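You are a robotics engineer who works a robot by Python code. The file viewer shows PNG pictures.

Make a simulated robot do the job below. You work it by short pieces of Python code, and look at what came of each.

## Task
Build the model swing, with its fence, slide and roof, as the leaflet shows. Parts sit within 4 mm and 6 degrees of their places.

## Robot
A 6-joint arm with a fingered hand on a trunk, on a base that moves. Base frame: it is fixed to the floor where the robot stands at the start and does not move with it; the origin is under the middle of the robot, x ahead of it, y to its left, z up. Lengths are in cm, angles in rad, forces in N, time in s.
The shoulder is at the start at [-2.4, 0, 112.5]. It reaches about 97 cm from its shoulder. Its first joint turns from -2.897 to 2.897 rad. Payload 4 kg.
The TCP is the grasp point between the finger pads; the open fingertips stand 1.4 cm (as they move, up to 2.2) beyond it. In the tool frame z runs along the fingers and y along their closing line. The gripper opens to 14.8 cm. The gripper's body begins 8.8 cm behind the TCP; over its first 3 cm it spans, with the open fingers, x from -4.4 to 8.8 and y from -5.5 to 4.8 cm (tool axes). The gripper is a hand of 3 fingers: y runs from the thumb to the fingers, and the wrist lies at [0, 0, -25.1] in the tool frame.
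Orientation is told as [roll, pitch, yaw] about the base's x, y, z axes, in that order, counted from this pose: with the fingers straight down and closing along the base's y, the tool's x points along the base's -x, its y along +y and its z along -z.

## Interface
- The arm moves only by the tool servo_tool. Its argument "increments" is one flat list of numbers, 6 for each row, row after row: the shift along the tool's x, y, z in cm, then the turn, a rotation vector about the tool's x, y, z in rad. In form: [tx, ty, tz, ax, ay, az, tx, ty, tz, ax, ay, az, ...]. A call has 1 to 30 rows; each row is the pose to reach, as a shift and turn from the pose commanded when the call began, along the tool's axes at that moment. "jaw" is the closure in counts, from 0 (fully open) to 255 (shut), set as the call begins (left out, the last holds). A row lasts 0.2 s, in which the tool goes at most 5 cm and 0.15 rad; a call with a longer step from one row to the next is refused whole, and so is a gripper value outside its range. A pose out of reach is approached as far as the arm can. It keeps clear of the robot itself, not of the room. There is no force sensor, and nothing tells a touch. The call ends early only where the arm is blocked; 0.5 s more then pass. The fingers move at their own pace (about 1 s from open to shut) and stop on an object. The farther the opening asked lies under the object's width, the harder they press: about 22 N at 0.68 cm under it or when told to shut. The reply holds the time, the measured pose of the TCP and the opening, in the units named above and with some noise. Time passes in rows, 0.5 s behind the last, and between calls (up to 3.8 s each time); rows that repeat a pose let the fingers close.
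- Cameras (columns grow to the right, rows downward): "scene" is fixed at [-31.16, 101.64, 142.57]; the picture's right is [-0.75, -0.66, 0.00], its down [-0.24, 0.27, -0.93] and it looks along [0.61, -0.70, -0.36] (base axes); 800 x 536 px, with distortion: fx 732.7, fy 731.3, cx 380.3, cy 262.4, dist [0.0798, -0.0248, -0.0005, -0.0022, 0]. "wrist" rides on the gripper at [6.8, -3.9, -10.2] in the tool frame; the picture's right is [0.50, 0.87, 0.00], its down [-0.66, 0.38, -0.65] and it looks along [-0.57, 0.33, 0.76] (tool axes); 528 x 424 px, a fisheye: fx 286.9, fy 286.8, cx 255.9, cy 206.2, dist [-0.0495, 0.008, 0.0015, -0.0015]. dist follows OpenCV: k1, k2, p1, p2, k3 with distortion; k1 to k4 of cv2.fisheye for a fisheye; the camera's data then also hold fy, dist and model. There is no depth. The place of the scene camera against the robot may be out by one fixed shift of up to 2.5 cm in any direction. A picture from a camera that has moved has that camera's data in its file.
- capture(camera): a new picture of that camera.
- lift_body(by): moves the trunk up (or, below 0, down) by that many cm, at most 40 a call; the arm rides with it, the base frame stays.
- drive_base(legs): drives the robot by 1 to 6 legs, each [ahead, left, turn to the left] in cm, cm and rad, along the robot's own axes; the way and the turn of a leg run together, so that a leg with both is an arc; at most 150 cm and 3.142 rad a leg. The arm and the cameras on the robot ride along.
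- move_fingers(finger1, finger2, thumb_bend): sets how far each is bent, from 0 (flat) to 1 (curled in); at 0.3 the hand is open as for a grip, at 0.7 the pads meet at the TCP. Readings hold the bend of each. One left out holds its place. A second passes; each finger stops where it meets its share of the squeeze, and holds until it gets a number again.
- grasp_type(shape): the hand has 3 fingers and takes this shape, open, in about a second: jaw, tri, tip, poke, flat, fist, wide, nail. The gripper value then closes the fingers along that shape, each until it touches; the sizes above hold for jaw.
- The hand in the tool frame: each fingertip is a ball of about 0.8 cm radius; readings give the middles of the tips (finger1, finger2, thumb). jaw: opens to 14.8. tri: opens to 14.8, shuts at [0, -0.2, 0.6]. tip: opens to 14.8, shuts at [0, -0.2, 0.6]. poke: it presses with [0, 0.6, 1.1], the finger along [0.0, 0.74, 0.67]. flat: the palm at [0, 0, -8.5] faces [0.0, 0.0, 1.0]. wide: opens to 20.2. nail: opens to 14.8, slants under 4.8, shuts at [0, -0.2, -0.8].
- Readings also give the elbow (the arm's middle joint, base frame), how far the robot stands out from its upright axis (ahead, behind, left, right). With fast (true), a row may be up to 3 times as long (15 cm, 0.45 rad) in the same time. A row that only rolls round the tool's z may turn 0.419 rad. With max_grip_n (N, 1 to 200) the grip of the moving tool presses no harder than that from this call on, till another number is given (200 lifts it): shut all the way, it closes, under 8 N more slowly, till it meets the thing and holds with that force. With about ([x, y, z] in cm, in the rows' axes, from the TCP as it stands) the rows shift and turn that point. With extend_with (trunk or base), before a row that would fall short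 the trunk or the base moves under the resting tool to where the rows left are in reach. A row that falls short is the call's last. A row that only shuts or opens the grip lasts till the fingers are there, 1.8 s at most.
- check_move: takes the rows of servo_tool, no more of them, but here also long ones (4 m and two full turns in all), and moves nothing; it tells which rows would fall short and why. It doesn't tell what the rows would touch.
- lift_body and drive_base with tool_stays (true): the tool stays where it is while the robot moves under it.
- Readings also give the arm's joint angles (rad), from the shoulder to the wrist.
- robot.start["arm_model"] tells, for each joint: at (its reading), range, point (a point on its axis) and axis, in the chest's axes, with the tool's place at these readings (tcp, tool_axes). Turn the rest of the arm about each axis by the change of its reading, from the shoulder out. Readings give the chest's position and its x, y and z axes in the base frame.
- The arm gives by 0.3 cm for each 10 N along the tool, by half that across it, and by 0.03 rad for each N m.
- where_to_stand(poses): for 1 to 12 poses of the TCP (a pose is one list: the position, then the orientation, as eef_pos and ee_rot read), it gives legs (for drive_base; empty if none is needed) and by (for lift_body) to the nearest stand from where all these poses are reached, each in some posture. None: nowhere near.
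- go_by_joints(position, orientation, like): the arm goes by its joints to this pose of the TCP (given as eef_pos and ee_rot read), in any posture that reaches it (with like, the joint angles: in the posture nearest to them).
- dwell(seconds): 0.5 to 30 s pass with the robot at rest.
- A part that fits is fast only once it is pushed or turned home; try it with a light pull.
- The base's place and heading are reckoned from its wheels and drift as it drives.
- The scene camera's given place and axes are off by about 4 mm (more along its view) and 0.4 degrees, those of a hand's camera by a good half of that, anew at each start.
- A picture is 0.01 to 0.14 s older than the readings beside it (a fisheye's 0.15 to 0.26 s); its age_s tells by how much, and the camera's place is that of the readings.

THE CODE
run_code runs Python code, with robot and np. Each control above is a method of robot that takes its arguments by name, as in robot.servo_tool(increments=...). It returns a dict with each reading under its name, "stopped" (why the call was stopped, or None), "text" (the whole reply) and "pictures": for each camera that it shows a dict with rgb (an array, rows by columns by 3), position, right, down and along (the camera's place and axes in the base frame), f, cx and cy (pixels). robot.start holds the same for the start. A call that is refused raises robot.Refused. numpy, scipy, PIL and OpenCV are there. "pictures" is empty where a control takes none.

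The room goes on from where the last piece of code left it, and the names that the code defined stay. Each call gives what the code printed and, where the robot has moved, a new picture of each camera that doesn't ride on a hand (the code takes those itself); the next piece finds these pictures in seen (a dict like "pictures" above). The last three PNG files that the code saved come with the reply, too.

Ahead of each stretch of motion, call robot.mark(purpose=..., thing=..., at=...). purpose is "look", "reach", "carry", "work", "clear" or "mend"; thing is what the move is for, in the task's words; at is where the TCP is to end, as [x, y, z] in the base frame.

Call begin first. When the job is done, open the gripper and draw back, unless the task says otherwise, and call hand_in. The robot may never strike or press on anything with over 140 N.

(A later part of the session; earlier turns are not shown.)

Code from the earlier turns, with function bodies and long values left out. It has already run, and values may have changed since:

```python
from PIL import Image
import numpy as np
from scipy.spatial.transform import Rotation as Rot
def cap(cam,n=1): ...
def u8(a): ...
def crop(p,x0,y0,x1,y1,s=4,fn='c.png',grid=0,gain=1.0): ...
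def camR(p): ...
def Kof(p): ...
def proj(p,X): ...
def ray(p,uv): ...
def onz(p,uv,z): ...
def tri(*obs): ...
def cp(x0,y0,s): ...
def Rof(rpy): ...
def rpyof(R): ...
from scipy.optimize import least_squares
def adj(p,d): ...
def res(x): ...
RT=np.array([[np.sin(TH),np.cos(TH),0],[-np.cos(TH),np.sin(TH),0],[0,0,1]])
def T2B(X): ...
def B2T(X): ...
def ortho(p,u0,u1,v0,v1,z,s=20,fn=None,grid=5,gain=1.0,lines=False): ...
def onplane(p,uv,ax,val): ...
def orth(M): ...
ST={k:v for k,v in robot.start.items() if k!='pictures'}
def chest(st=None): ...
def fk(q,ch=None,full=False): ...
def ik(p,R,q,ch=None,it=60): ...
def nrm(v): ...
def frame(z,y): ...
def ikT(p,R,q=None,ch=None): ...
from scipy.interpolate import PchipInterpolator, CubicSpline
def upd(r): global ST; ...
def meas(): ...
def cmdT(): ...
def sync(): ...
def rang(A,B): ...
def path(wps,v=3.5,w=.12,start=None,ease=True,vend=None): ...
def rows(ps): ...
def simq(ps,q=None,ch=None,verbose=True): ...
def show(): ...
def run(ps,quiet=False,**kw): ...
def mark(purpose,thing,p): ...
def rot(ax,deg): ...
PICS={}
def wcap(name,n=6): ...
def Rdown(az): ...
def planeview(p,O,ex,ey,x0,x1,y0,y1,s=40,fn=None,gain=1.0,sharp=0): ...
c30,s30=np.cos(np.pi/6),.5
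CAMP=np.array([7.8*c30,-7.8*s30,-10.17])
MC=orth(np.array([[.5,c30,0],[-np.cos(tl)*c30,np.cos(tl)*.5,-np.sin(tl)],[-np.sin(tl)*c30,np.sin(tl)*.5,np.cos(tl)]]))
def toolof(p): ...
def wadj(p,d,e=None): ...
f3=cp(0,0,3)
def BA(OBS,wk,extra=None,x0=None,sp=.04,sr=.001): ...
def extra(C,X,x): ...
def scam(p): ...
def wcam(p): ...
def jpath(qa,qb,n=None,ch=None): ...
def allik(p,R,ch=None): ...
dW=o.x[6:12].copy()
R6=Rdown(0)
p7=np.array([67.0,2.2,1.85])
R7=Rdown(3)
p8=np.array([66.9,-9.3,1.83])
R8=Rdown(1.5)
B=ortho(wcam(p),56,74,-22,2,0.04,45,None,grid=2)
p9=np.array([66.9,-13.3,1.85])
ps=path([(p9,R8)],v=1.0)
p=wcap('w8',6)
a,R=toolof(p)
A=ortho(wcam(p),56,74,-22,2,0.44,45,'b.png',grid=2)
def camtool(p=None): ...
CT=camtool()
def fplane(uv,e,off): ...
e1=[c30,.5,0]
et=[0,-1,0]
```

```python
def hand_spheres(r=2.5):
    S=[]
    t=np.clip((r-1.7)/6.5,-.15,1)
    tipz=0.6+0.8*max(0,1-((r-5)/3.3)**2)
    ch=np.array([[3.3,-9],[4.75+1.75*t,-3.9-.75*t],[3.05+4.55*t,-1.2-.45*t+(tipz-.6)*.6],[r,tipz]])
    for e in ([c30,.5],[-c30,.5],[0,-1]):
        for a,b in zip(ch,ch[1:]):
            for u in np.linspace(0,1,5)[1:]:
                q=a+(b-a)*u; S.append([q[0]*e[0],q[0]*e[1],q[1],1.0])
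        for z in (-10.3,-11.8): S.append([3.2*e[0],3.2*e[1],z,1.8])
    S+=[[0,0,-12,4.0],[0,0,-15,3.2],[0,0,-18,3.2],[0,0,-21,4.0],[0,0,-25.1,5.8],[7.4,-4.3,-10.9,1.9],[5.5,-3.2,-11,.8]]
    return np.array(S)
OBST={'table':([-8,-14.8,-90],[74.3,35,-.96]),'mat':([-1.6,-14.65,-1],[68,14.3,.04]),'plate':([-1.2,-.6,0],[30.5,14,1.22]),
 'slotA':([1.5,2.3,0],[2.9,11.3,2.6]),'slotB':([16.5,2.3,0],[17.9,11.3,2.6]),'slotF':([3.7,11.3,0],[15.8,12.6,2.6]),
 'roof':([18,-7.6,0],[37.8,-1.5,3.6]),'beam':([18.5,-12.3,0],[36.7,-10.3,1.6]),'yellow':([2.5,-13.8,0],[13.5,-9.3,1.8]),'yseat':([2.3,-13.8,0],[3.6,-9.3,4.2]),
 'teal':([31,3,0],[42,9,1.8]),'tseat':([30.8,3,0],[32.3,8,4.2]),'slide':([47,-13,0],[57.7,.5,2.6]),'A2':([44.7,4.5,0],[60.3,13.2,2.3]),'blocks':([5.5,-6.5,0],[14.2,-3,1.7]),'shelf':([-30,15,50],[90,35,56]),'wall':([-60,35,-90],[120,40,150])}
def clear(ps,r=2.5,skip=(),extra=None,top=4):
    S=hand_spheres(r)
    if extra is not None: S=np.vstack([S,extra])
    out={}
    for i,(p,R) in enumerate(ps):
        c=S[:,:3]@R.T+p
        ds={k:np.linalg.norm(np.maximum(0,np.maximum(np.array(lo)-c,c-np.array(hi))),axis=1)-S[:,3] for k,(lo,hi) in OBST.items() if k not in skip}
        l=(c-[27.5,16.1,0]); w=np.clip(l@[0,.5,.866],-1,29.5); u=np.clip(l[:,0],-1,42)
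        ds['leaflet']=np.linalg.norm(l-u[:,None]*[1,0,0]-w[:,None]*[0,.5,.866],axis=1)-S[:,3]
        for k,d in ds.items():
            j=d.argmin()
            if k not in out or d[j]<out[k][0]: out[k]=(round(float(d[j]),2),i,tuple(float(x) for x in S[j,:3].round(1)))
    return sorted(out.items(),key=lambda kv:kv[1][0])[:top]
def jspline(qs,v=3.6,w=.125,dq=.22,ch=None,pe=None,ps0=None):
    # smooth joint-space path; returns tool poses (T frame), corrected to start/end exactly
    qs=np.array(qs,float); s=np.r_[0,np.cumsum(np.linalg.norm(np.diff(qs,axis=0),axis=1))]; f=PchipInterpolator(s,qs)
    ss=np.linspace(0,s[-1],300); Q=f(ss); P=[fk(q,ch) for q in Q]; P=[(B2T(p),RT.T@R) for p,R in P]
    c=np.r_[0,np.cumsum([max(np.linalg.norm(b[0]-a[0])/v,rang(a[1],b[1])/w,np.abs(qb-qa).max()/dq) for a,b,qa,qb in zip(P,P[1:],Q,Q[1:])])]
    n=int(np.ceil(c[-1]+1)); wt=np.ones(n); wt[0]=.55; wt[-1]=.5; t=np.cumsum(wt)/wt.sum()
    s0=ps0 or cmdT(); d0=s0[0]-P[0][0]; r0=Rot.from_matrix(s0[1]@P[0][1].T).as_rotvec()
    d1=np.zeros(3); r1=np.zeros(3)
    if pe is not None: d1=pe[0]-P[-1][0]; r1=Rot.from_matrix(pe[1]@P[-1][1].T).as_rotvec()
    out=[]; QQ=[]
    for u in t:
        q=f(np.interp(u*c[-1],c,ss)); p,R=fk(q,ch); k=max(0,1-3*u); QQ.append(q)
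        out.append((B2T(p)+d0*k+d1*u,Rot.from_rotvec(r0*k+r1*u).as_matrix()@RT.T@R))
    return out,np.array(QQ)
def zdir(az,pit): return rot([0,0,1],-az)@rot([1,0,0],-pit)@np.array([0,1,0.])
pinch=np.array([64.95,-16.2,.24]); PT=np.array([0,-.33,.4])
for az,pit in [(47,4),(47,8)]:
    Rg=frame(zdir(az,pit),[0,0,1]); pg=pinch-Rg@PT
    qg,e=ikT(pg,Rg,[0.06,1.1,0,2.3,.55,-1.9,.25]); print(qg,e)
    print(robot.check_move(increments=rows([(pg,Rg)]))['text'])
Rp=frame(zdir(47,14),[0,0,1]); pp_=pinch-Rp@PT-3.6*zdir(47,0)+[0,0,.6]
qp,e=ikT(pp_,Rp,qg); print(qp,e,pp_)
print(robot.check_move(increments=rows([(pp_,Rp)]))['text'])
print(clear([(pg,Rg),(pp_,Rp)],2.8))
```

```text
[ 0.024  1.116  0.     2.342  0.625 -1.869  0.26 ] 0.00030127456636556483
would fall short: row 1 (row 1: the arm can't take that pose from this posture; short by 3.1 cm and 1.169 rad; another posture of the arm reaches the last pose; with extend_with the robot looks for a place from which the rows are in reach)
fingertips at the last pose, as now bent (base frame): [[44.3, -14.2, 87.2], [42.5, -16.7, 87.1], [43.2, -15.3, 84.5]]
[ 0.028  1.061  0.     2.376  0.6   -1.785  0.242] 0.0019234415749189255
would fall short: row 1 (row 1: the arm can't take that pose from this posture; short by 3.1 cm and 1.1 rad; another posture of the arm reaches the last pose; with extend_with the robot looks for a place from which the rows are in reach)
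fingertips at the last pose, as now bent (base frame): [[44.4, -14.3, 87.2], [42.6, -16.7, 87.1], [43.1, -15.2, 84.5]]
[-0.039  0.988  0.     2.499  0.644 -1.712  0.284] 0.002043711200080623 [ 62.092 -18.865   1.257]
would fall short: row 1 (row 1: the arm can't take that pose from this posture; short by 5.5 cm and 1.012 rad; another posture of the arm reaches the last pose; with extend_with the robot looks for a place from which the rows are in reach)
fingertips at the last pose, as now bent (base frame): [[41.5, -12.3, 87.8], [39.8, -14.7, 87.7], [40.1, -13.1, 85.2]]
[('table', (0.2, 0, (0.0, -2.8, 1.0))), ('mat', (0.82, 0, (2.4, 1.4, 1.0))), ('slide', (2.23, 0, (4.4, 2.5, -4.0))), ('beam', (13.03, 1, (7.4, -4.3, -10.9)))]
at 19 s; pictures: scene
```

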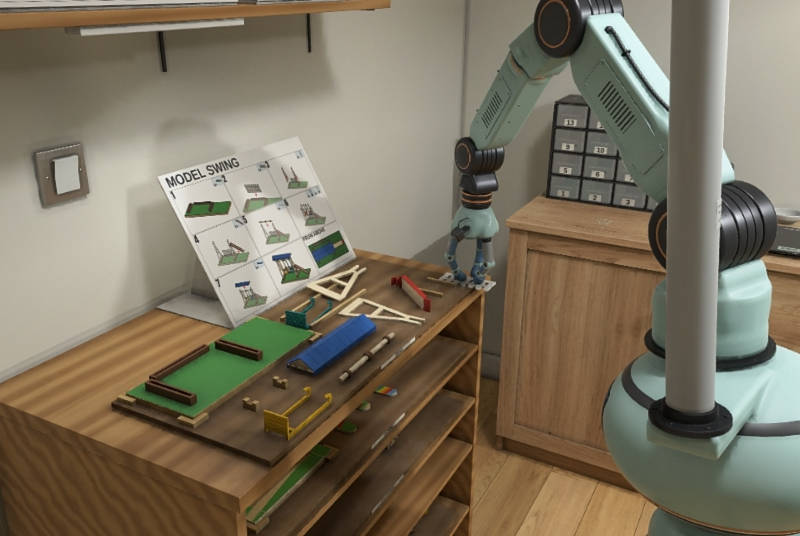

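```python
Rg=frame(zdir(47,5),[0,0,1]); pg=pinch-Rg@PT
pl=np.array([66.8,-13.3,4.0]); lift=path([(pl,R8)],v=1.0,ease=False)
ql,_=ikT(pl,R8)
Rm=frame(zdir(46,35),[0,0,1]); pm=np.array([62.5,-19.5,5.0]); qm,e=ikT(pm,Rm,qp); print(qm,e)
sw,QQ=jspline([ql,qm,qp],pe=(pp_,Rp),ps0=(pl,R8))
ps=lift+sw
for (p,R),q in zip(sw,QQ): print(p,R[:,2],q)
OBST['fence']=([63.3,-18.1,0],[68.4,-7.2,.44])
print(clear(ps[2:],2.8))
print(robot.check_move(increments=rows(ps))['text'])
```

```text
[ 0.078  0.526  0.     2.566  0.479 -1.068  0.084] 2.727724322636024
[ 65.686 -13.843   2.631] [ 0.007  0.027 -1.   ] [ 0.321  0.561  0.     1.827  0.087  0.603 -0.084]
[ 63.642 -15.099   0.284] [ 0.029  0.081 -0.996] [ 0.298  0.551  0.     1.958  0.128  0.423 -0.08 ]
[ 61.789 -16.648  -1.653] [ 0.07   0.143 -0.987] [ 0.271  0.543  0.     2.096  0.174  0.219 -0.071]
[ 60.538 -18.145  -2.792] [ 0.128  0.205 -0.97 ] [ 0.243  0.536  0.     2.221  0.221  0.014 -0.056]
[ 59.954 -19.37   -3.098] [ 0.202  0.269 -0.942] [ 0.214  0.531  0.     2.331  0.269 -0.192 -0.037]
[ 59.994 -20.079  -2.608] [ 0.283  0.333 -0.899] [ 0.186  0.528  0.     2.417  0.314 -0.383 -0.016]
[ 60.444 -20.23   -1.524] [ 0.362  0.394 -0.845] [ 0.16   0.527  0.     2.479  0.354 -0.552  0.006]
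[ 61.106 -19.913  -0.002] [ 0.434  0.452 -0.779] [ 0.137  0.526  0.     2.521  0.391 -0.704  0.027]
[ 61.845 -19.224   1.856] [ 0.499  0.507 -0.703] [ 0.115  0.526  0.     2.548  0.424 -0.843  0.048]
[ 62.571 -18.257   3.98 ] [ 0.556  0.557 -0.617] [ 0.094  0.526  0.     2.562  0.455 -0.97   0.068]
[ 63.22  -17.111   6.302] [ 0.604  0.601 -0.523] [ 0.075  0.526  0.     2.566  0.484 -1.088  0.087]
[ 63.633 -16.478   7.618] [ 0.65   0.631 -0.423] [ 0.049  0.571  0.     2.564  0.522 -1.239  0.121]
[ 63.406 -17.17    5.803] [ 0.69   0.64  -0.338] [ 0.012  0.721  0.     2.552  0.574 -1.444  0.184]
[ 62.649 -18.359   2.756] [ 0.707  0.649 -0.28 ] [-0.021  0.895  0.     2.523  0.62  -1.62   0.249]
[ 62.092 -18.865   1.257] [ 0.71   0.662 -0.242] [-0.039  0.988  0.     2.499  0.644 -1.712  0.284]
[('table', (-1.0, 3, (2.9, 1.7, 0.0))), ('mat', (-1.0, 2, (2.6, 1.5, 0.5))), ('fence', (-1.0, 2, (-2.9, 1.7, 0.0))), ('slide', (0.46, 3, (4.4, 2.5, -4.0)))]
would fall short: row 14, 15, 16 (row 14: joint 3 at its end (1 is at the shoulder); short by 2.7 cm and 0.122 rad; another posture of the arm reaches the last pose; with extend_with the robot looks for a place from which the rows are in reach)
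fingertips at the last pose, as now bent (base frame): [[41.5, -12.3, 87.8], [39.8, -14.7, 87.7], [40.1, -13.1, 85.2]]
at 19 s; pictures: scene
```

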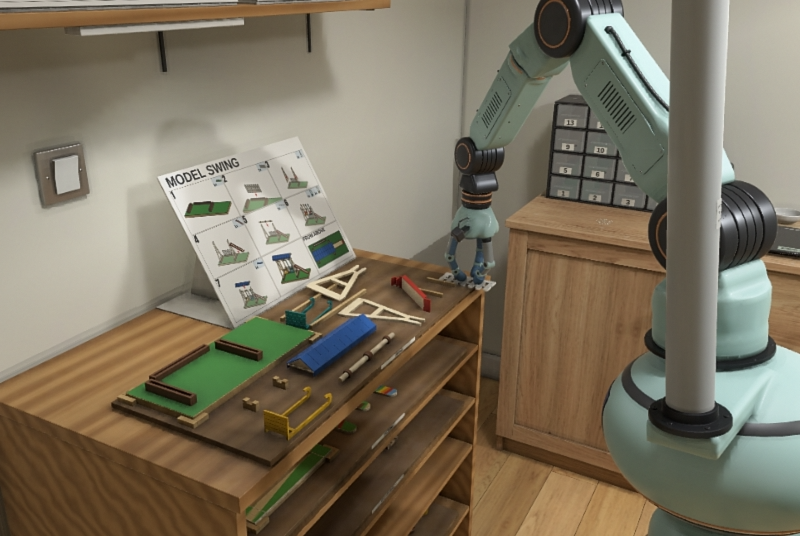

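```python
def ikpos(p,q,ch=None,pt=None):
    q=np.array(q,float); pt=np.zeros(3) if pt is None else pt
    for k in range(40):
        pp,RR,pts,axs=fk(q,ch,True); pp=pp+RR@pt; e=p-pp
        if np.linalg.norm(e)<.002: break
        J=np.cross(axs,pp-pts).T[:,[0,1,3]]; d=np.linalg.solve(J.T@J+.5*np.eye(3),J.T@e); d*=min(1,.3/np.abs(d).max()); q[[0,1,3]]+=d
    return q
def hyb(keys,v=3.6,w=.125,dq=.2,ch=None,pe=None,ps0=None,ease=(.55,.5)):
    # keys: list of (tcp position T, [j5,j6,j7]); first is taken from ps0/q
    K=np.array([np.r_[p,wq] for p,wq in keys],float)
    d=[max(np.linalg.norm(b[:3]-a[:3])/v,np.abs(b[3:]-a[3:]).max()/dq,1e-3) for a,b in zip(K,K[1:])]; s=np.r_[0,np.cumsum(d)]; f=PchipInterpolator(s,K)
    ss=np.linspace(0,s[-1],150); q=np.array(ST['joint angles'],float); Q=[]; P=[]
    for k in f(ss):
        q[4:]=k[3:]; q=ikpos(T2B(k[:3]),q,ch); Q.append(q.copy()); p,R=fk(q,ch); P.append((B2T(p),RT.T@R))
    Q=np.array(Q)
    c=np.r_[0,np.cumsum([max(np.linalg.norm(b[0]-a[0])/v,rang(a[1],b[1])/w,np.abs(qb-qa).max()/dq,1e-6) for a,b,qa,qb in zip(P,P[1:],Q,Q[1:])])]
    n=int(np.ceil(c[-1]+2-sum(ease))); wt=np.ones(n); wt[0]=ease[0]; wt[-1]=ease[1]; t=np.cumsum(wt)/wt.sum()
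    s0=ps0 or cmdT(); r0=Rot.from_matrix(s0[1]@P[0][1].T).as_rotvec(); r1=np.zeros(3)
    if pe is not None: r1=Rot.from_matrix(pe[1]@P[-1][1].T).as_rotvec()
    out=[]; QQ=[]
    for u in t:
        x=np.interp(u*c[-1],c,ss); k=f(x); q=np.array([np.interp(x,ss,Q[:,j]) for j in range(7)]); q[4:]=k[3:]; q=ikpos(T2B(k[:3]),q,ch); p,R=fk(q,ch); QQ.append(q)
        out.append((k[:3].copy(),Rot.from_rotvec(r0*max(0,1-3*u)+r1*u).as_matrix()@RT.T@R))
    return out,np.array(QQ)
Rp=frame(zdir(47,13),[0,0,1]); pp_=np.array([61.6,-18.6,1.2]); qp,e=ikT(pp_,Rp,qg); print(qp,e)
ql,_=ikT(pl,R8); qn,_=ikT(*cmdT())
keys=[(cmdT()[0],qn[4:]),([66.8,-13.3,4.2],ql[4:]),([66,-12.5,7],[.3,-.45,.03]),([63.5,-15.3,6.5],[.52,-1.25,.17]),([61.4,-18.4,4],[.64,-1.62,.27]),(pp_,qp[4:])]
ps,QQ=hyb(keys,pe=(pp_,Rp),v=2.5)
for (p,R),q in zip(ps,QQ): print(p,R[:,2],q)
print(clear(ps[2:],2.8))
print(robot.check_move(increments=rows(ps))['text'])
```

```text
[-0.062  1.003  0.     2.487  0.672 -1.726  0.293] 0.0023237156024153356
[ 66.854 -13.3     3.168] [-0.001 -0.002 -1.   ] [ 0.332  0.584  0.     1.757  0.068  0.679 -0.087]
[ 66.686 -13.231   5.121] [ 0.027  0.054 -0.998] [ 0.332  0.518  0.     1.816  0.081  0.623 -0.074]
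[ 66.587 -13.081   5.792] [ 0.081  0.152 -0.985] [ 0.331  0.461  0.     1.917  0.11   0.468 -0.059]
[ 66.505 -12.933   6.217] [ 0.139  0.245 -0.96 ] [ 0.325  0.417  0.     2.013  0.142  0.303 -0.045]
[ 66.42  -12.792   6.529] [ 0.203  0.33  -0.922] [ 0.314  0.387  0.     2.103  0.177  0.13  -0.029]
[ 66.321 -12.662   6.764] [ 0.27   0.407 -0.873] [ 0.295  0.371  0.     2.187  0.214 -0.052 -0.013]
[ 66.195 -12.555   6.927] [ 0.339  0.474 -0.812] [ 0.27   0.37   0.     2.262  0.253 -0.241  0.006]
[ 66.019 -12.5     6.999] [ 0.407  0.529 -0.745] [ 0.238  0.387  0.     2.326  0.296 -0.433  0.028]
[ 65.692 -12.688   6.977] [ 0.472  0.57  -0.673] [ 0.199  0.419  0.     2.382  0.343 -0.625  0.054]
[ 65.159 -13.252   6.897] [ 0.533  0.599 -0.598] [ 0.154  0.462  0.     2.435  0.394 -0.817  0.085]
[ 64.478 -14.076   6.759] [ 0.587  0.619 -0.522] [ 0.105  0.52   0.     2.482  0.449 -1.008  0.12 ]
[ 63.708 -15.04    6.562] [ 0.634  0.635 -0.44 ] [ 0.054  0.594  0.     2.518  0.505 -1.2    0.159]
[ 62.675 -16.421   5.986] [ 0.67   0.648 -0.362] [ 0.     0.689  0.     2.549  0.565 -1.391  0.206]
[ 61.567 -18.071   4.666] [ 0.69   0.658 -0.3  ] [-0.047  0.81   0.     2.565  0.622 -1.564  0.256]
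[ 61.449 -18.567   2.388] [ 0.707  0.665 -0.239] [-0.063  0.951  0.     2.517  0.663 -1.696  0.287]
[ 61.6 -18.6   1.2] [ 0.713  0.665 -0.225] [-0.062  1.003  0.     2.487  0.672 -1.726  0.293]
[('fence', (0.73, 12, (0.0, -2.8, 1.0))), ('mat', (1.62, 13, (2.4, 1.4, 1.0))), ('table', (2.47, 13, (2.4, 1.4, 1.0))), ('slide', (2.83, 13, (3.3, 1.9, -1.0)))]
would fall short: row 14 (row 14: joint 3 at its end (1 is at the shoulder); short by 1.1 cm and 0.035 rad; another posture of the arm reaches the last pose; with extend_with the robot looks for a place from which the rows are in reach)
fingertips at the last pose, as now bent (base frame): [[41.7, -11.7, 87.7], [39.9, -14.2, 87.6], [40.2, -12.6, 85.1]]
at 19 s; pictures: scene
```

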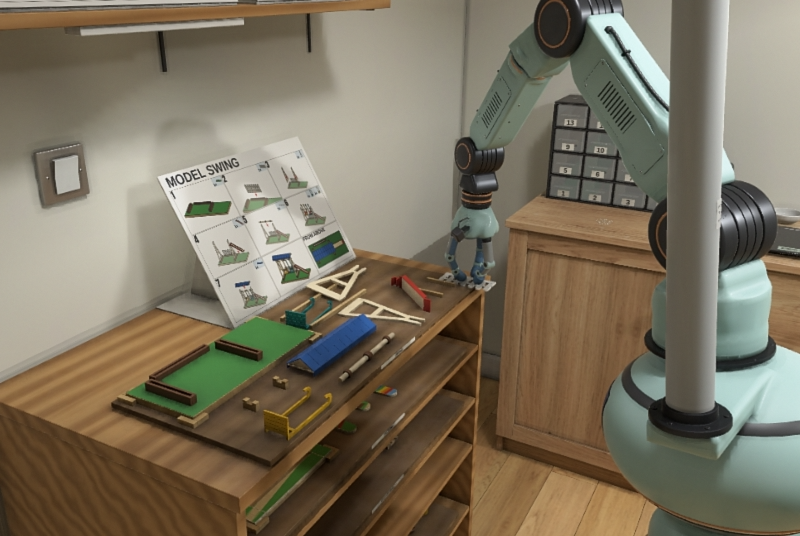

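```python
Rp=frame(zdir(47,10),[0,0,1]); pp_=np.array([61.7,-18.5,1.1]); qp,e=ikT(pp_,Rp,qg); print(qp,e)
keys=[(cmdT()[0],qn[4:]),([66.8,-13.3,4.2],ql[4:]),([66,-12.5,6.5],[.3,-.45,.03]),([63.5,-14.6,5.8],[.53,-1.32,.18]),([61.5,-17.4,3.9],[.66,-1.70,.29]),(pp_,qp[4:])]
ps,QQ=hyb(keys,pe=(pp_,Rp),v=2.5)
print(QQ[:,3].max(),QQ[:,5],clear(ps[2:],1.8))
t=robot.check_move(increments=rows(ps))['text']; print(t)
if 'fall short' not in t:
    mark('reach','fence',pg)
    r=run(ps)
    p=wcap('w9',6); crop(p,0,0,528,424,3,'a.png',20); print(B2T(toolof(p)[0]))
    S=cap('scene',6); crop(S,400,200,620,360,7,'b.png',10)
```

```text
[-0.065  1.048  0.     2.46   0.693 -1.79   0.309] 0.0015548361725735774
2.513734580620137 [ 0.679  0.614  0.451  0.28   0.101 -0.088 -0.284 -0.48  -0.676 -0.872 -1.068 -1.264 -1.461 -1.656 -1.77  -1.79 ] [('fence', (0.53, 12, (0.0, -1.8, 0.6))), ('mat', (1.84, 13, (1.6, 0.9, 0.6))), ('table', (2.41, 12, (0.0, -1.8, 0.6))), ('slide', (3.31, 12, (2.7, 1.6, -1.2)))]
every row is in reach
fingertips at the last pose, as now bent (base frame): [[41.8, -11.8, 87.7], [40.0, -14.2, 87.5], [40.4, -12.7, 85.0]]
t 22.2 T [ 61.722 -18.344   1.17 ] err [0.022 0.156 0.07 ] [ 0.003  0.001 -0.004] w 1.89 q [-0.068, 1.045, 0.0, 2.463, 0.698, -1.791, 0.316] 
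 tips [[1.25, 1.0, 0.57], [-1.09, 0.58, 0.4], [0.01, -1.75, 0.67]] bend [0.66, 0.68, 0.64] base [0.26, -0.08, -0.002] chest [-5.56, 0.02, 112.97]
[ 61.773 -18.302   1.071]
at 22 s; pictures: scene, a.png, b.png
```

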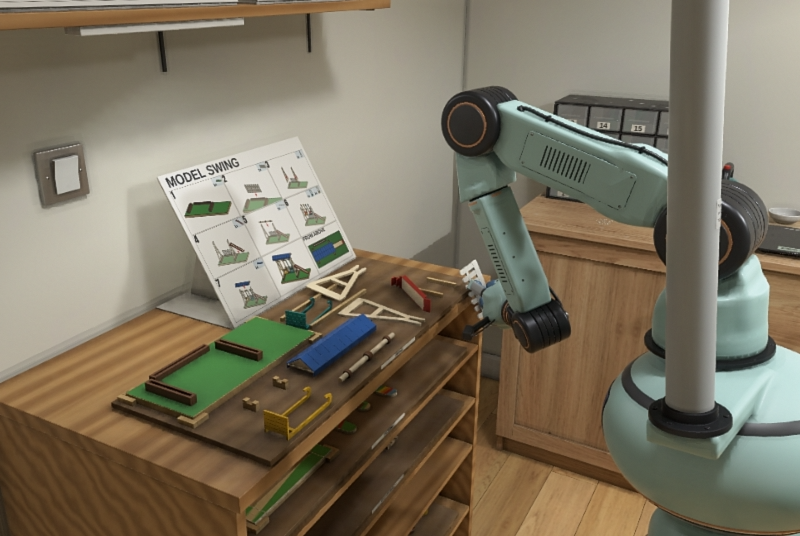

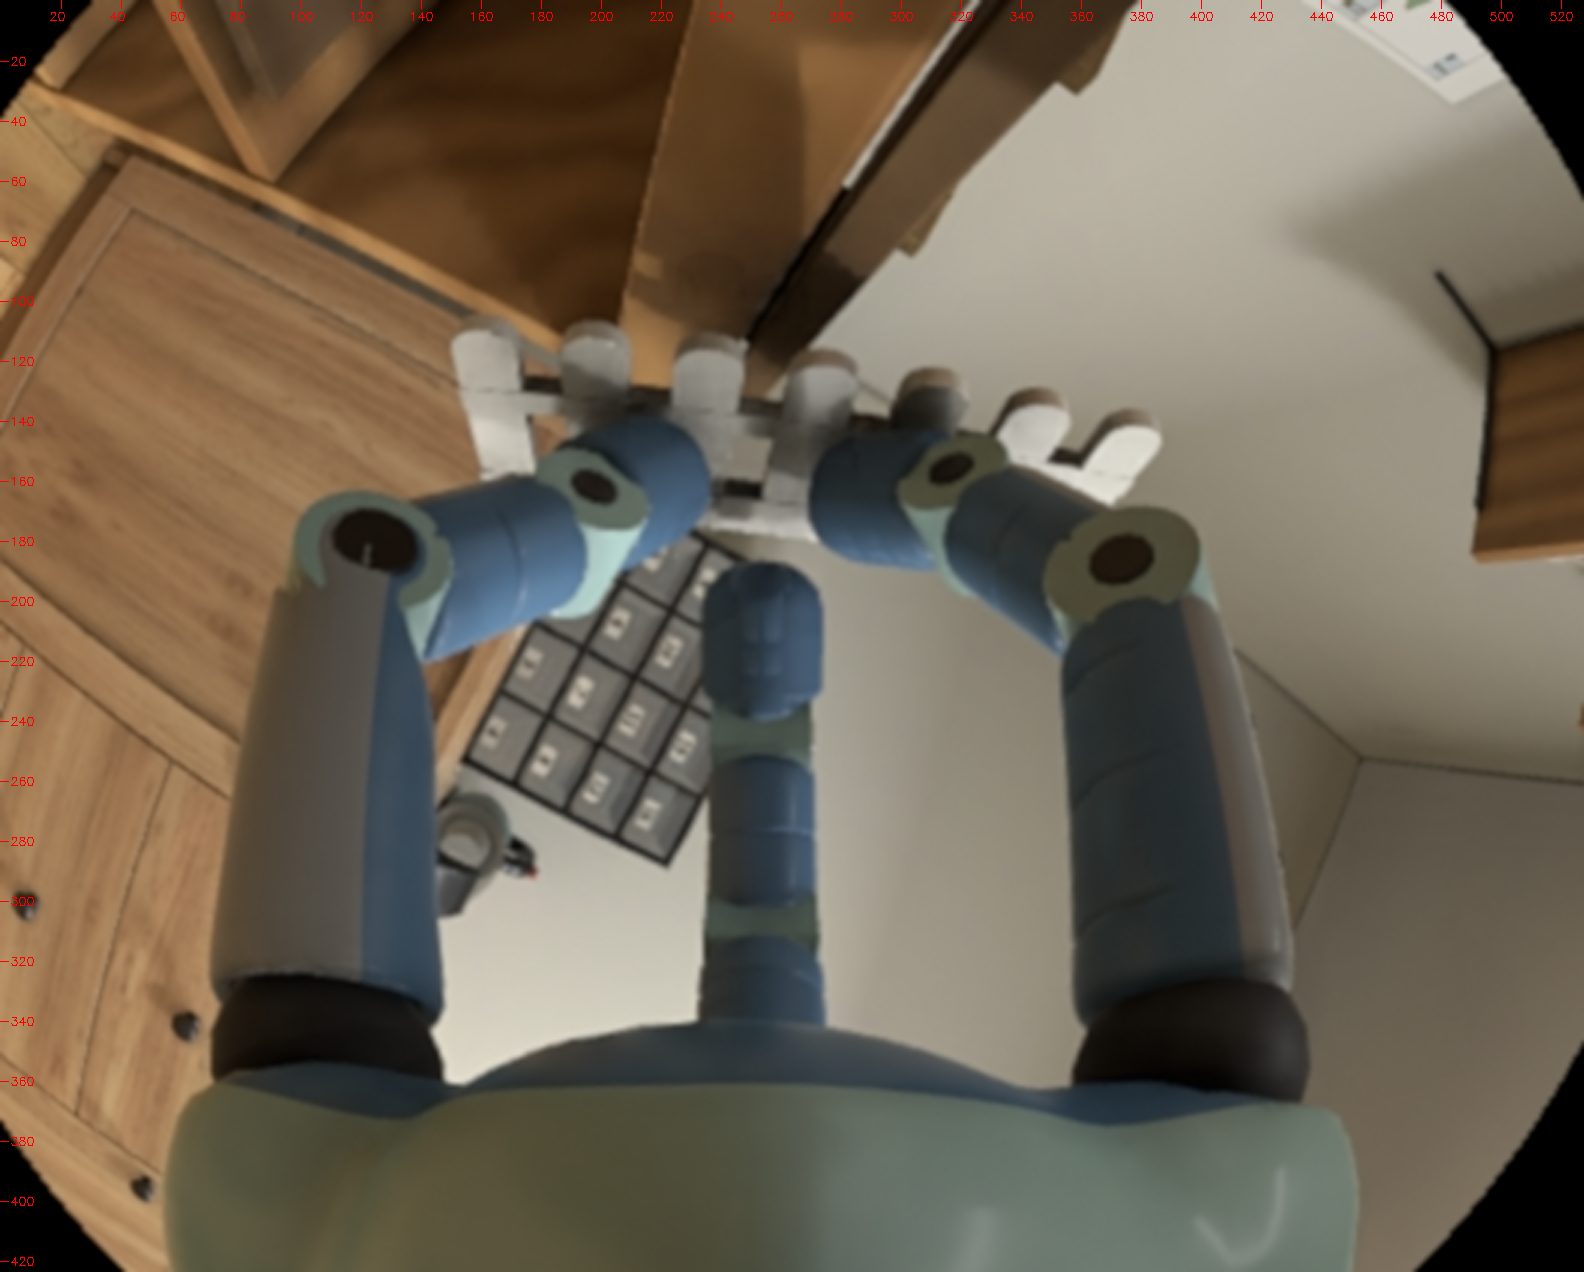

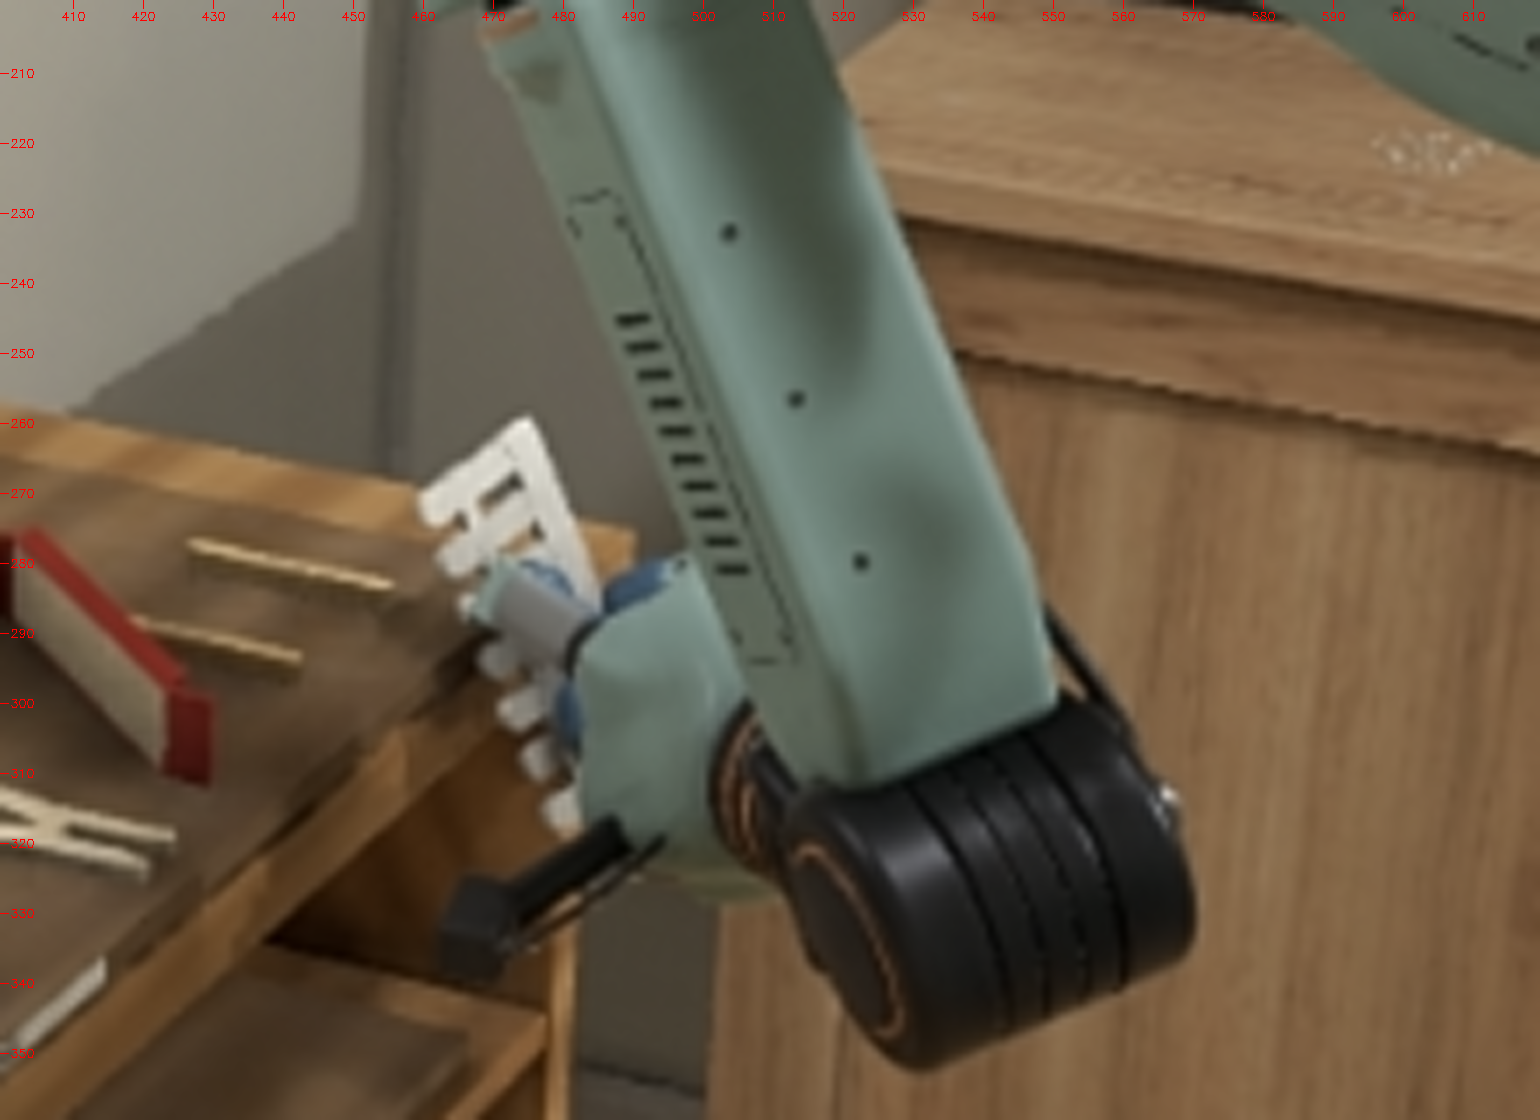

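```python
S['st']=dict(ST); PICS['s9']=S
def pose6(x): return np.array(x[:3]),Rot.from_rotvec(x[3:6]).as_matrix()
def pnp(obs,t0,R0_,prior=None):
    # obs: list of (cam, model pts, uv, sigma); pose in the cams' frame
    def res(x):
        t=t0+x[:3]; R=Rot.from_rotvec(x[3:]).as_matrix()@R0_
        r=[(proj(c,np.array(M,float)@R.T+t)-np.array(uv)).ravel()/s for c,M,uv,s in obs]
        if prior is not None: r.append(x/np.array(prior))
        return np.concatenate(r)
    o=least_squares(res,np.zeros(6),loss='soft_l1'); x=o.x
    return t0+x[:3],Rot.from_rotvec(x[3:]).as_matrix()@R0_,o
def intool(c,w):
    a,R=w['tool']; q=dict(c); q['position']=R.T@(c['position']-a); M=camR(c)@R; q['right'],q['down'],q['along']=M; return q
# fence frame: x along (toward far end), y up (to the picket tips), z out of the face that lay upward
FP=1.658; tipsF=[[(i-3)*FP,5.0,.2] for i in range(7)]
w=wcam(PICS['w9']); sT=intool(scam(S),w); s9=cp(400,200,7)
uvw=[f3(*u) for u in [(483,331),(594,334),(709,346),(824,363),(933,382),(1035,403),(1131,424)]]
Mw=tipsF+[[-5.5,3.65,.2],[-5.5,3.1,.2],[-FP+.53,3.1,.2],[-.53,1.38,.2]]; uvw+=[f3(461,389),f3(467,413),f3(738,435),f3(760,499)]
Ms=[[5.5,0,.2]]+[tipsF[i] for i in (6,5,3,2,1,0)]; uvs=[s9(*u) for u in [(527,418),(420,497),(435,560),(478,662),(497,712),(520,762),(542,810)]]
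Rf0=np.c_[[.5,c30,0],[c30,-.5,0],[0,0,-1]]; tf0=np.array([-1,1.2,1.8])
tf,Rf,oo=pnp([(CT,Mw,uvw,.5),(sT,Ms,uvs,1.)],tf0,Rf0); print(tf,Rf,oo.cost,Rot.from_matrix(Rf0.T@Rf).as_rotvec()*57.3)
print('tips in fence frame',(np.array(ST['fingertips'])-tf)@Rf)
cor=np.array([[-5.5,0,0],[5.5,0,0],[5.5,4.9,0],[-5.5,4.9,0],[0,4.9,0],[-2.7,4.9,0],[2.7,4.9,0],[0,0,0],[-2.7,0,0]])
pm_,Rm_=meas(); print((cor@Rf.T+tf)@Rm_.T+pm_)
ex=np.c_[cor@Rf.T+tf,np.full(len(cor),.2)]
OBST.pop('fence',None); OBST['rail2']=([62.2,-11.75,0],[62.85,-5,.8]); OBST['rail1']=([56.2,-11.75,0],[56.85,-5,.8])
PS_SWING=ps
for i,a in enumerate(ps): print(i,clear([a],1.8,extra=ex,top=2))
```

```text
[-1.399  1.027  3.163] [[ 0.37   0.86  -0.352]
 [ 0.929 -0.342  0.141]
 [ 0.001 -0.379 -0.925]] 23.735368669782346 [22.248 -1.585 -8.202]
tips in fence frame [[ 0.953  3.27   1.462]
 [-0.302  1.466  2.385]
 [-2.06   3.106  1.42 ]]
[[ 65.813 -19.215  -3.406]
 [ 64.364 -15.054   6.673]
 [ 59.945 -13.399   5.355]
 [ 61.394 -17.559  -4.725]
 [ 60.669 -15.479   0.315]
 [ 61.025 -16.5    -2.159]
 [ 60.314 -14.458   2.789]
 [ 65.089 -17.135   1.634]
 [ 65.444 -18.156  -0.841]]
0 [('mat', (0.37, 0, (-1.4, 1.0, 3.2))), ('table', (0.78, 0, (0.6, 6.1, 3.2)))]
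1 [('mat', (1.74, 0, (-2.4, -1.5, 3.2))), ('table', (2.62, 0, (-2.4, -1.5, 3.2)))]
2 [('mat', (1.97, 0, (-2.4, -1.5, 3.2))), ('table', (2.94, 0, (-2.4, -1.5, 3.2)))]
3 [('mat', (2.17, 0, (-2.4, -1.5, 3.2))), ('table', (3.17, 0, (-2.4, -1.5, 3.2)))]
4 [('mat', (2.34, 0, (-3.4, -4.1, 3.2))), ('table', (2.93, 0, (-3.4, -4.1, 3.2)))]
5 [('mat', (1.84, 0, (-3.4, -4.1, 3.2))), ('table', (2.53, 0, (-3.4, -4.1, 3.2)))]
6 [('mat', (1.39, 0, (-3.4, -4.1, 3.2))), ('table', (2.2, 0, (-3.4, -4.1, 3.2)))]
7 [('mat', (1.05, 0, (-3.4, -4.1, 3.2))), ('table', (1.96, 0, (-3.4, -4.1, 3.2)))]
8 [('mat', (0.85, 0, (-3.4, -4.1, 3.2))), ('table', (1.8, 0, (-3.4, -4.1, 3.2)))]
9 [('mat', (0.74, 0, (0.8, -5.8, 1.3))), ('table', (1.66, 0, (-3.4, -4.1, 3.2)))]
10 [('mat', (0.35, 0, (0.8, -5.8, 1.3))), ('table', (1.35, 0, (0.8, -5.8, 1.3)))]
11 [('mat', (-0.06, 0, (0.8, -5.8, 1.3))), ('table', (0.94, 0, (0.8, -5.8, 1.3)))]
12 [('mat', (0.05, 0, (0.8, -5.8, 1.3))), ('table', (0.39, 0, (0.8, -5.8, 1.3)))]
13 [('mat', (0.95, 0, (1.8, -3.2, 1.3))), ('table', (1.21, 0, (0.8, -5.8, 1.3)))]
14 [('table', (1.32, 0, (1.8, -3.2, 1.3))), ('mat', (1.35, 0, (2.8, -0.6, 1.3)))]
15 [('mat', (0.81, 0, (2.8, -0.6, 1.3))), ('table', (1.26, 0, (2.8, -0.6, 1.3)))]
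at 22 s; pictures: none, as the robot has not moved
```

```python
qn,_=ikT(*cmdT())
pe=np.array([66.9,-9.5,5.5]); Re=rot([0,0,1],8)@R8; qe,e=ikT(pe,Re,[.3,.6,0,1.7,.06,.7,0]); print(qe,e)
keys=[(cmdT()[0],qn[4:]),([62.3,-17.6,4.3],[.66,-1.72,.29]),([63.6,-14.2,8.2],[.53,-1.32,.18]),([66,-11,9],[.3,-.4,.0]),([66.9,-9.5,7],[.1,.55,-.12]),(pe,qe[4:])]
ps,QQ=hyb(keys,pe=(pe,Re),v=1.8,w=.1,dq=.16,ease=(.4,.4))
print(len(ps),QQ[:,3].max(),clear(ps,1.8,extra=ex))
t=robot.check_move(increments=rows(ps))['text']; print(t)
if 'fall short' not in t and clear(ps,1.8,extra=ex)[0][1][0]>.5:
    mark('mend','fence',pe)
    r=run(ps)
    p=wcap('w10',6); crop(p,0,0,528,424,3,'a.png',20); print(B2T(toolof(p)[0]))
    S=cap('scene',6); PICS['s10']=S; crop(S,390,200,520,320,9,'b.png',10)
```

```text
[ 0.299  0.606  0.     1.618  0.055  0.792 -0.178] 0.00020855677187245233
21 2.5234900119611234 [('mat', (0.71, 3, (0.8, -5.8, 1.3))), ('table', (1.35, 2, (0.8, -5.8, 1.3))), ('rail2', (2.33, 6, (0.8, -5.8, 1.3))), ('slide', (2.99, 0, (3.8, 1.9, 1.3)))]
every row is in reach
fingertips at the last pose, as now bent (base frame): [[51.3, -14.8, 90.6], [50.6, -17.1, 90.8], [48.4, -15.6, 90.6]]
t 26.7 T [66.715 -9.655  5.58 ] err [-0.185 -0.155  0.08 ] [-0.004  0.001  0.002] w 1.79 q [0.298, 0.6, 0.0, 1.628, 0.054, 0.791, -0.18] 
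 tips [[1.46, 0.85, 0.62], [-1.44, 0.79, 0.6], [0.05, -1.68, 0.64]] bend [0.65, 0.65, 0.65] base [0.26, -0.08, -0.002] chest [-5.56, 0.02, 112.97]
[66.802 -9.491  5.344]
at 27 s; pictures: scene, a.png, b.png
```

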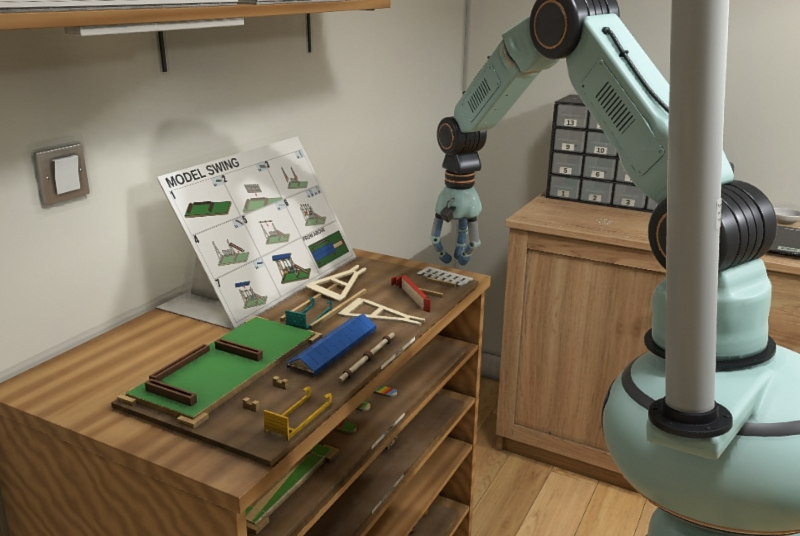

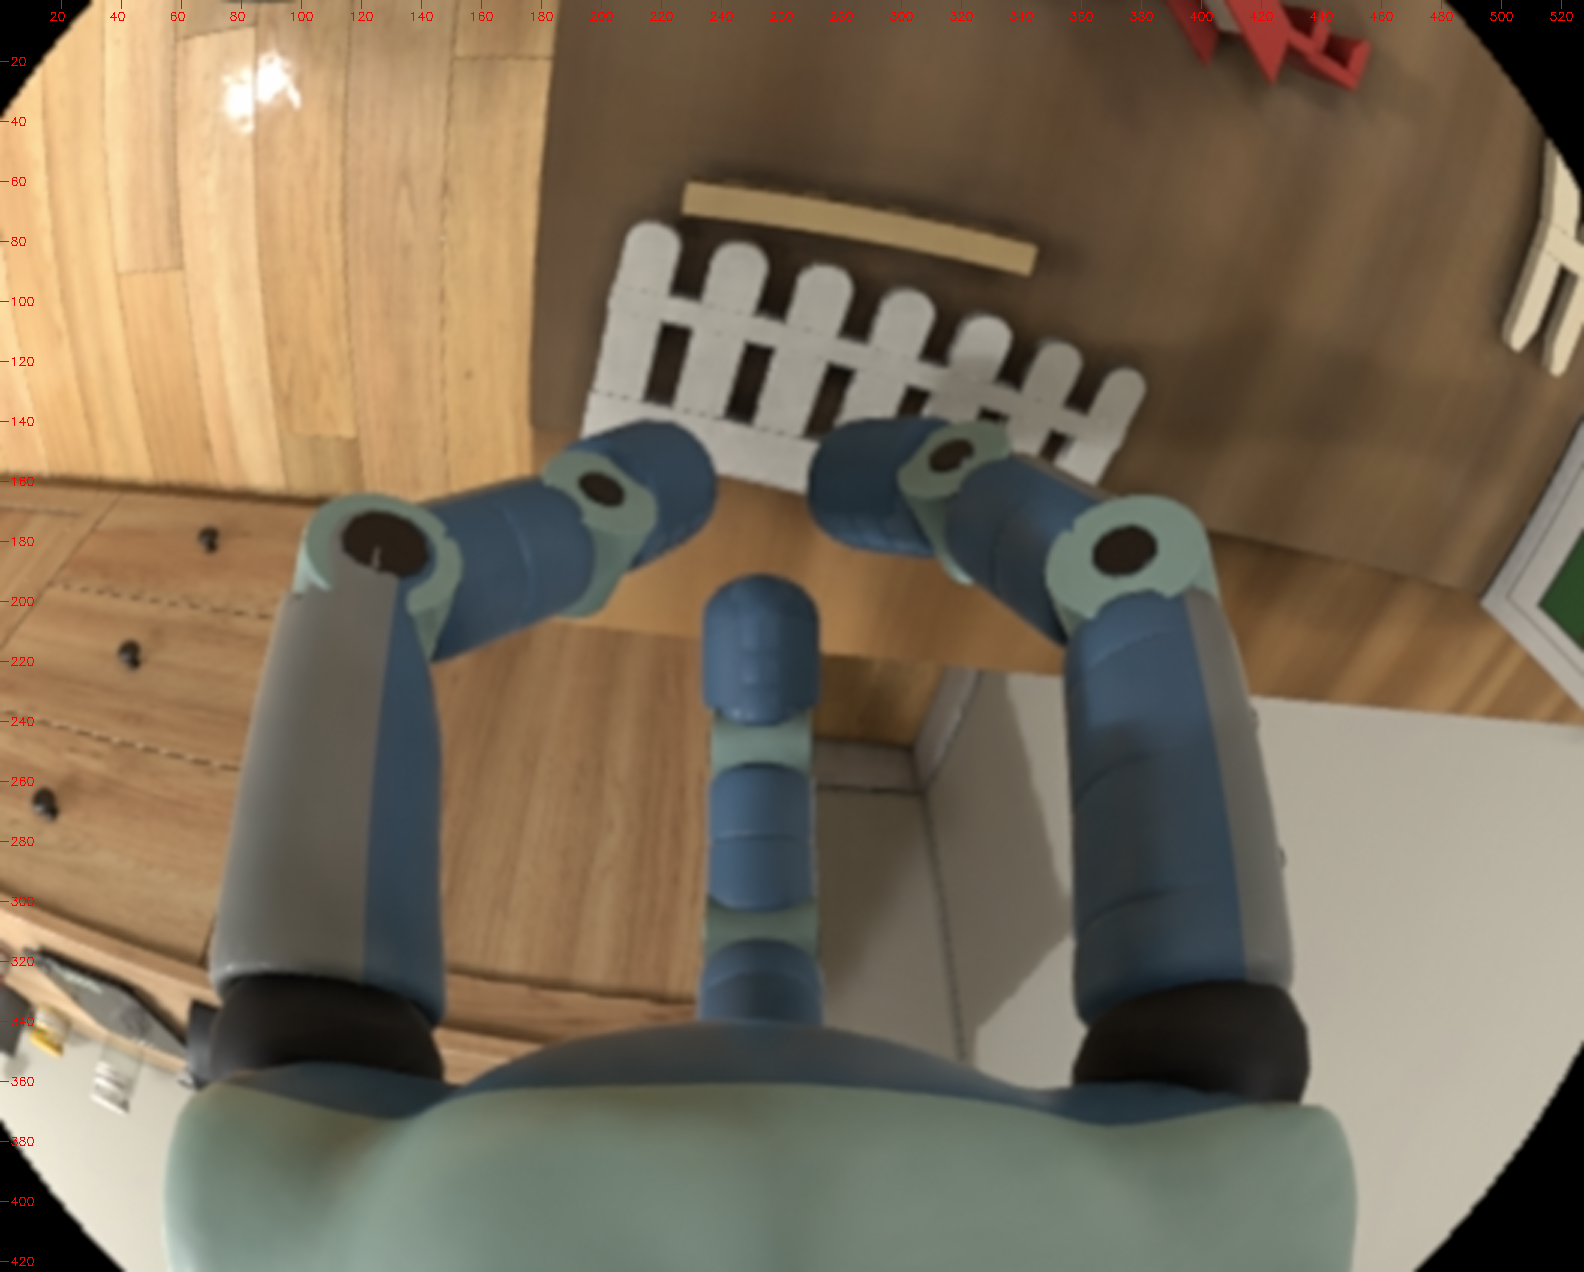

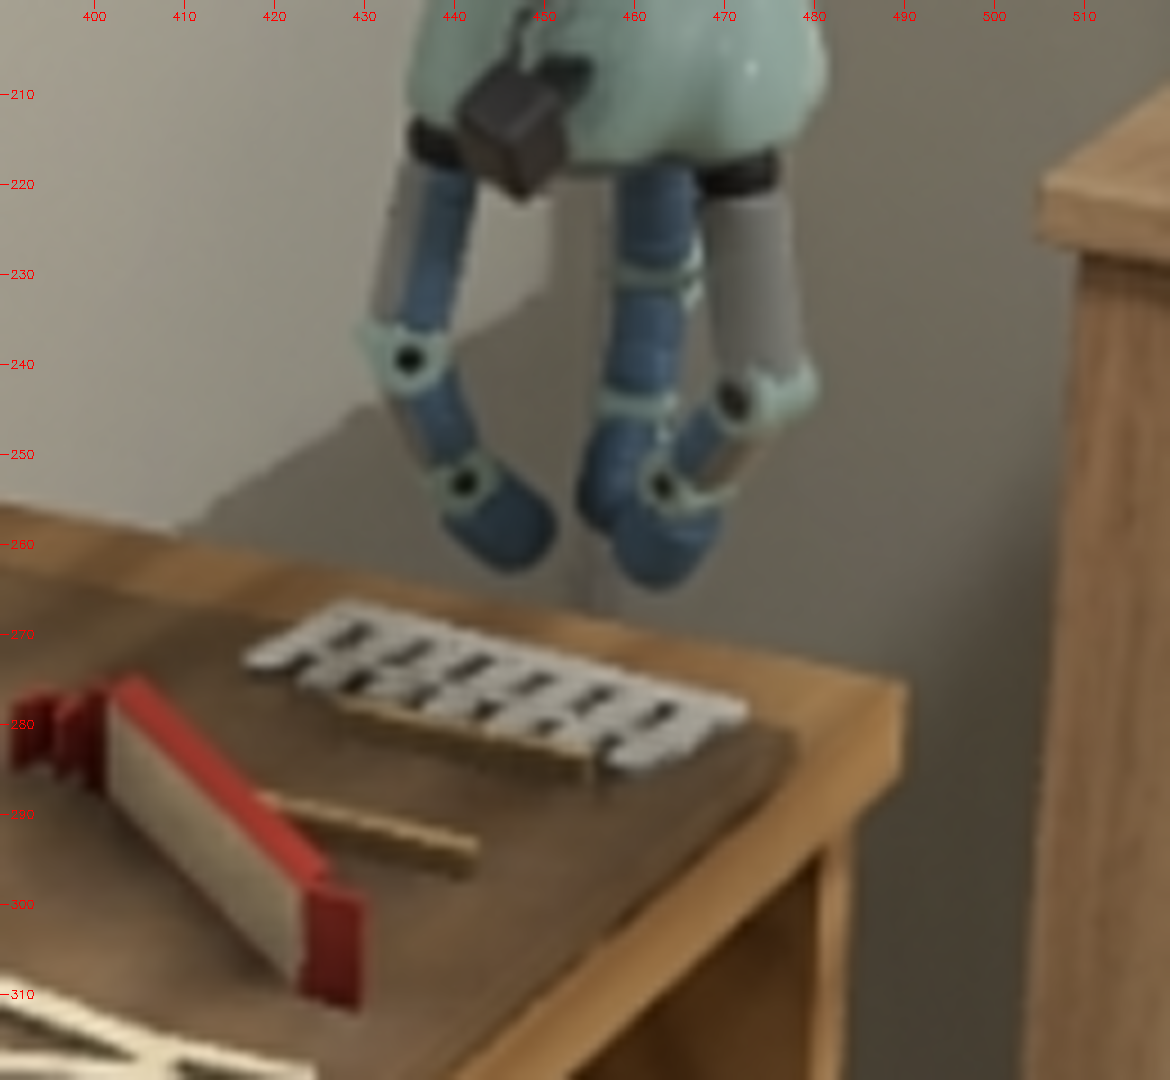

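```python
w=wcam(PICS['w10'])
ortho(w,56,74,-18,2,0.44,50,'b.png',grid=1)
def tT(c):
    q=dict(c); q['position']=B2T(c['position']); M=camR(c)@RT; q['right'],q['down'],q['along']=M; return q
uv=[f3(*u) for u in [(655,222),(744,242),(830,264),(911,289),(989,315),(1062,343),(1130,368)]]
tf,Rf,oo=pnp([(tT(w),tipsF,uv,.5)],np.array([68.3,-7.5,.24]),np.c_[[0,1,0],[-1,0,0],[0,0,1.]],prior=[5,5,.02,.003,.003,1]); print(tf,Rf,oo.cost)
```

```text
[68.675 -7.8    0.205] [[ 0.103 -0.995 -0.002]
 [ 0.995  0.103  0.002]
 [-0.001 -0.002  1.   ]] 15.086086934322562
at 27 s; pictures: b.png
```

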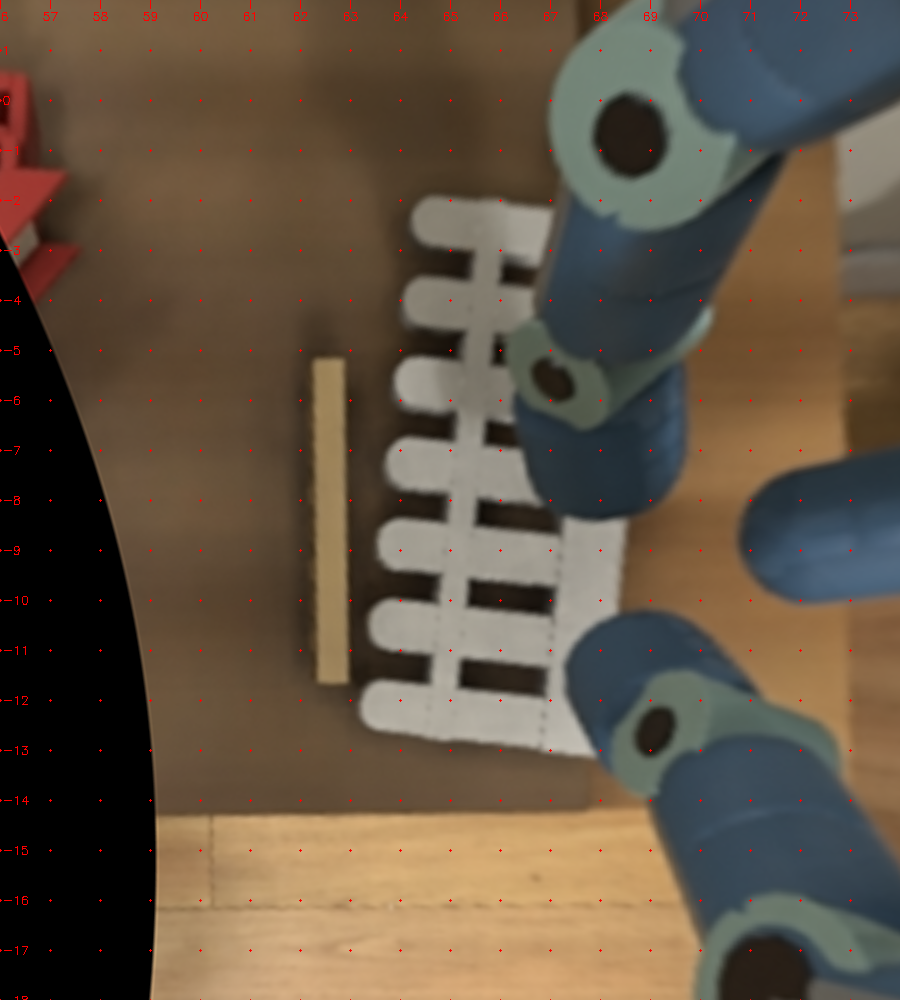

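```python
g=np.array([.83,1.33,0]); pa=tf+Rf@g; pa[2]=1.92; Ra=Rdown(-5.9)
pb=np.array([68.45-1.33,-12.6+.83,1.9]); Rb=Rdown(0); print(pa,pb)
mark('mend','fence',pb)
up=pa+[0,0,1.3]
ps=path([(up,Ra),(pa,Ra)],v=1.2,w=.1)
ps+=path([(pb,Rb)],v=.9,start=(pa,Ra))
r=run(ps,jaw=216)
p=wcap('w11',4); A=ortho(wcam(p),58,72,-21,-4,0.44,45,None,grid=2)
Image.fromarray(A).save('b.png')
```

```text
[67.437 -6.837  1.92 ] [ 67.12 -11.77   1.9 ]
t 29.8 T [ 67.137 -11.741   2.09 ] err [0.017 0.029 0.19 ] [ 0.008 -0.001 -0.003] w 2.25 q [0.321, 0.623, 0.0, 1.714, 0.072, 0.672, -0.047] 
 tips [[1.56, 0.85, 0.47], [-1.73, 0.94, 0.58], [-0.07, -1.89, 0.52]] bend [0.65, 0.64, 0.64] base [0.26, -0.08, -0.002] chest [-5.58, 0.04, 112.97]
at 30 s; pictures: scene, b.png
```

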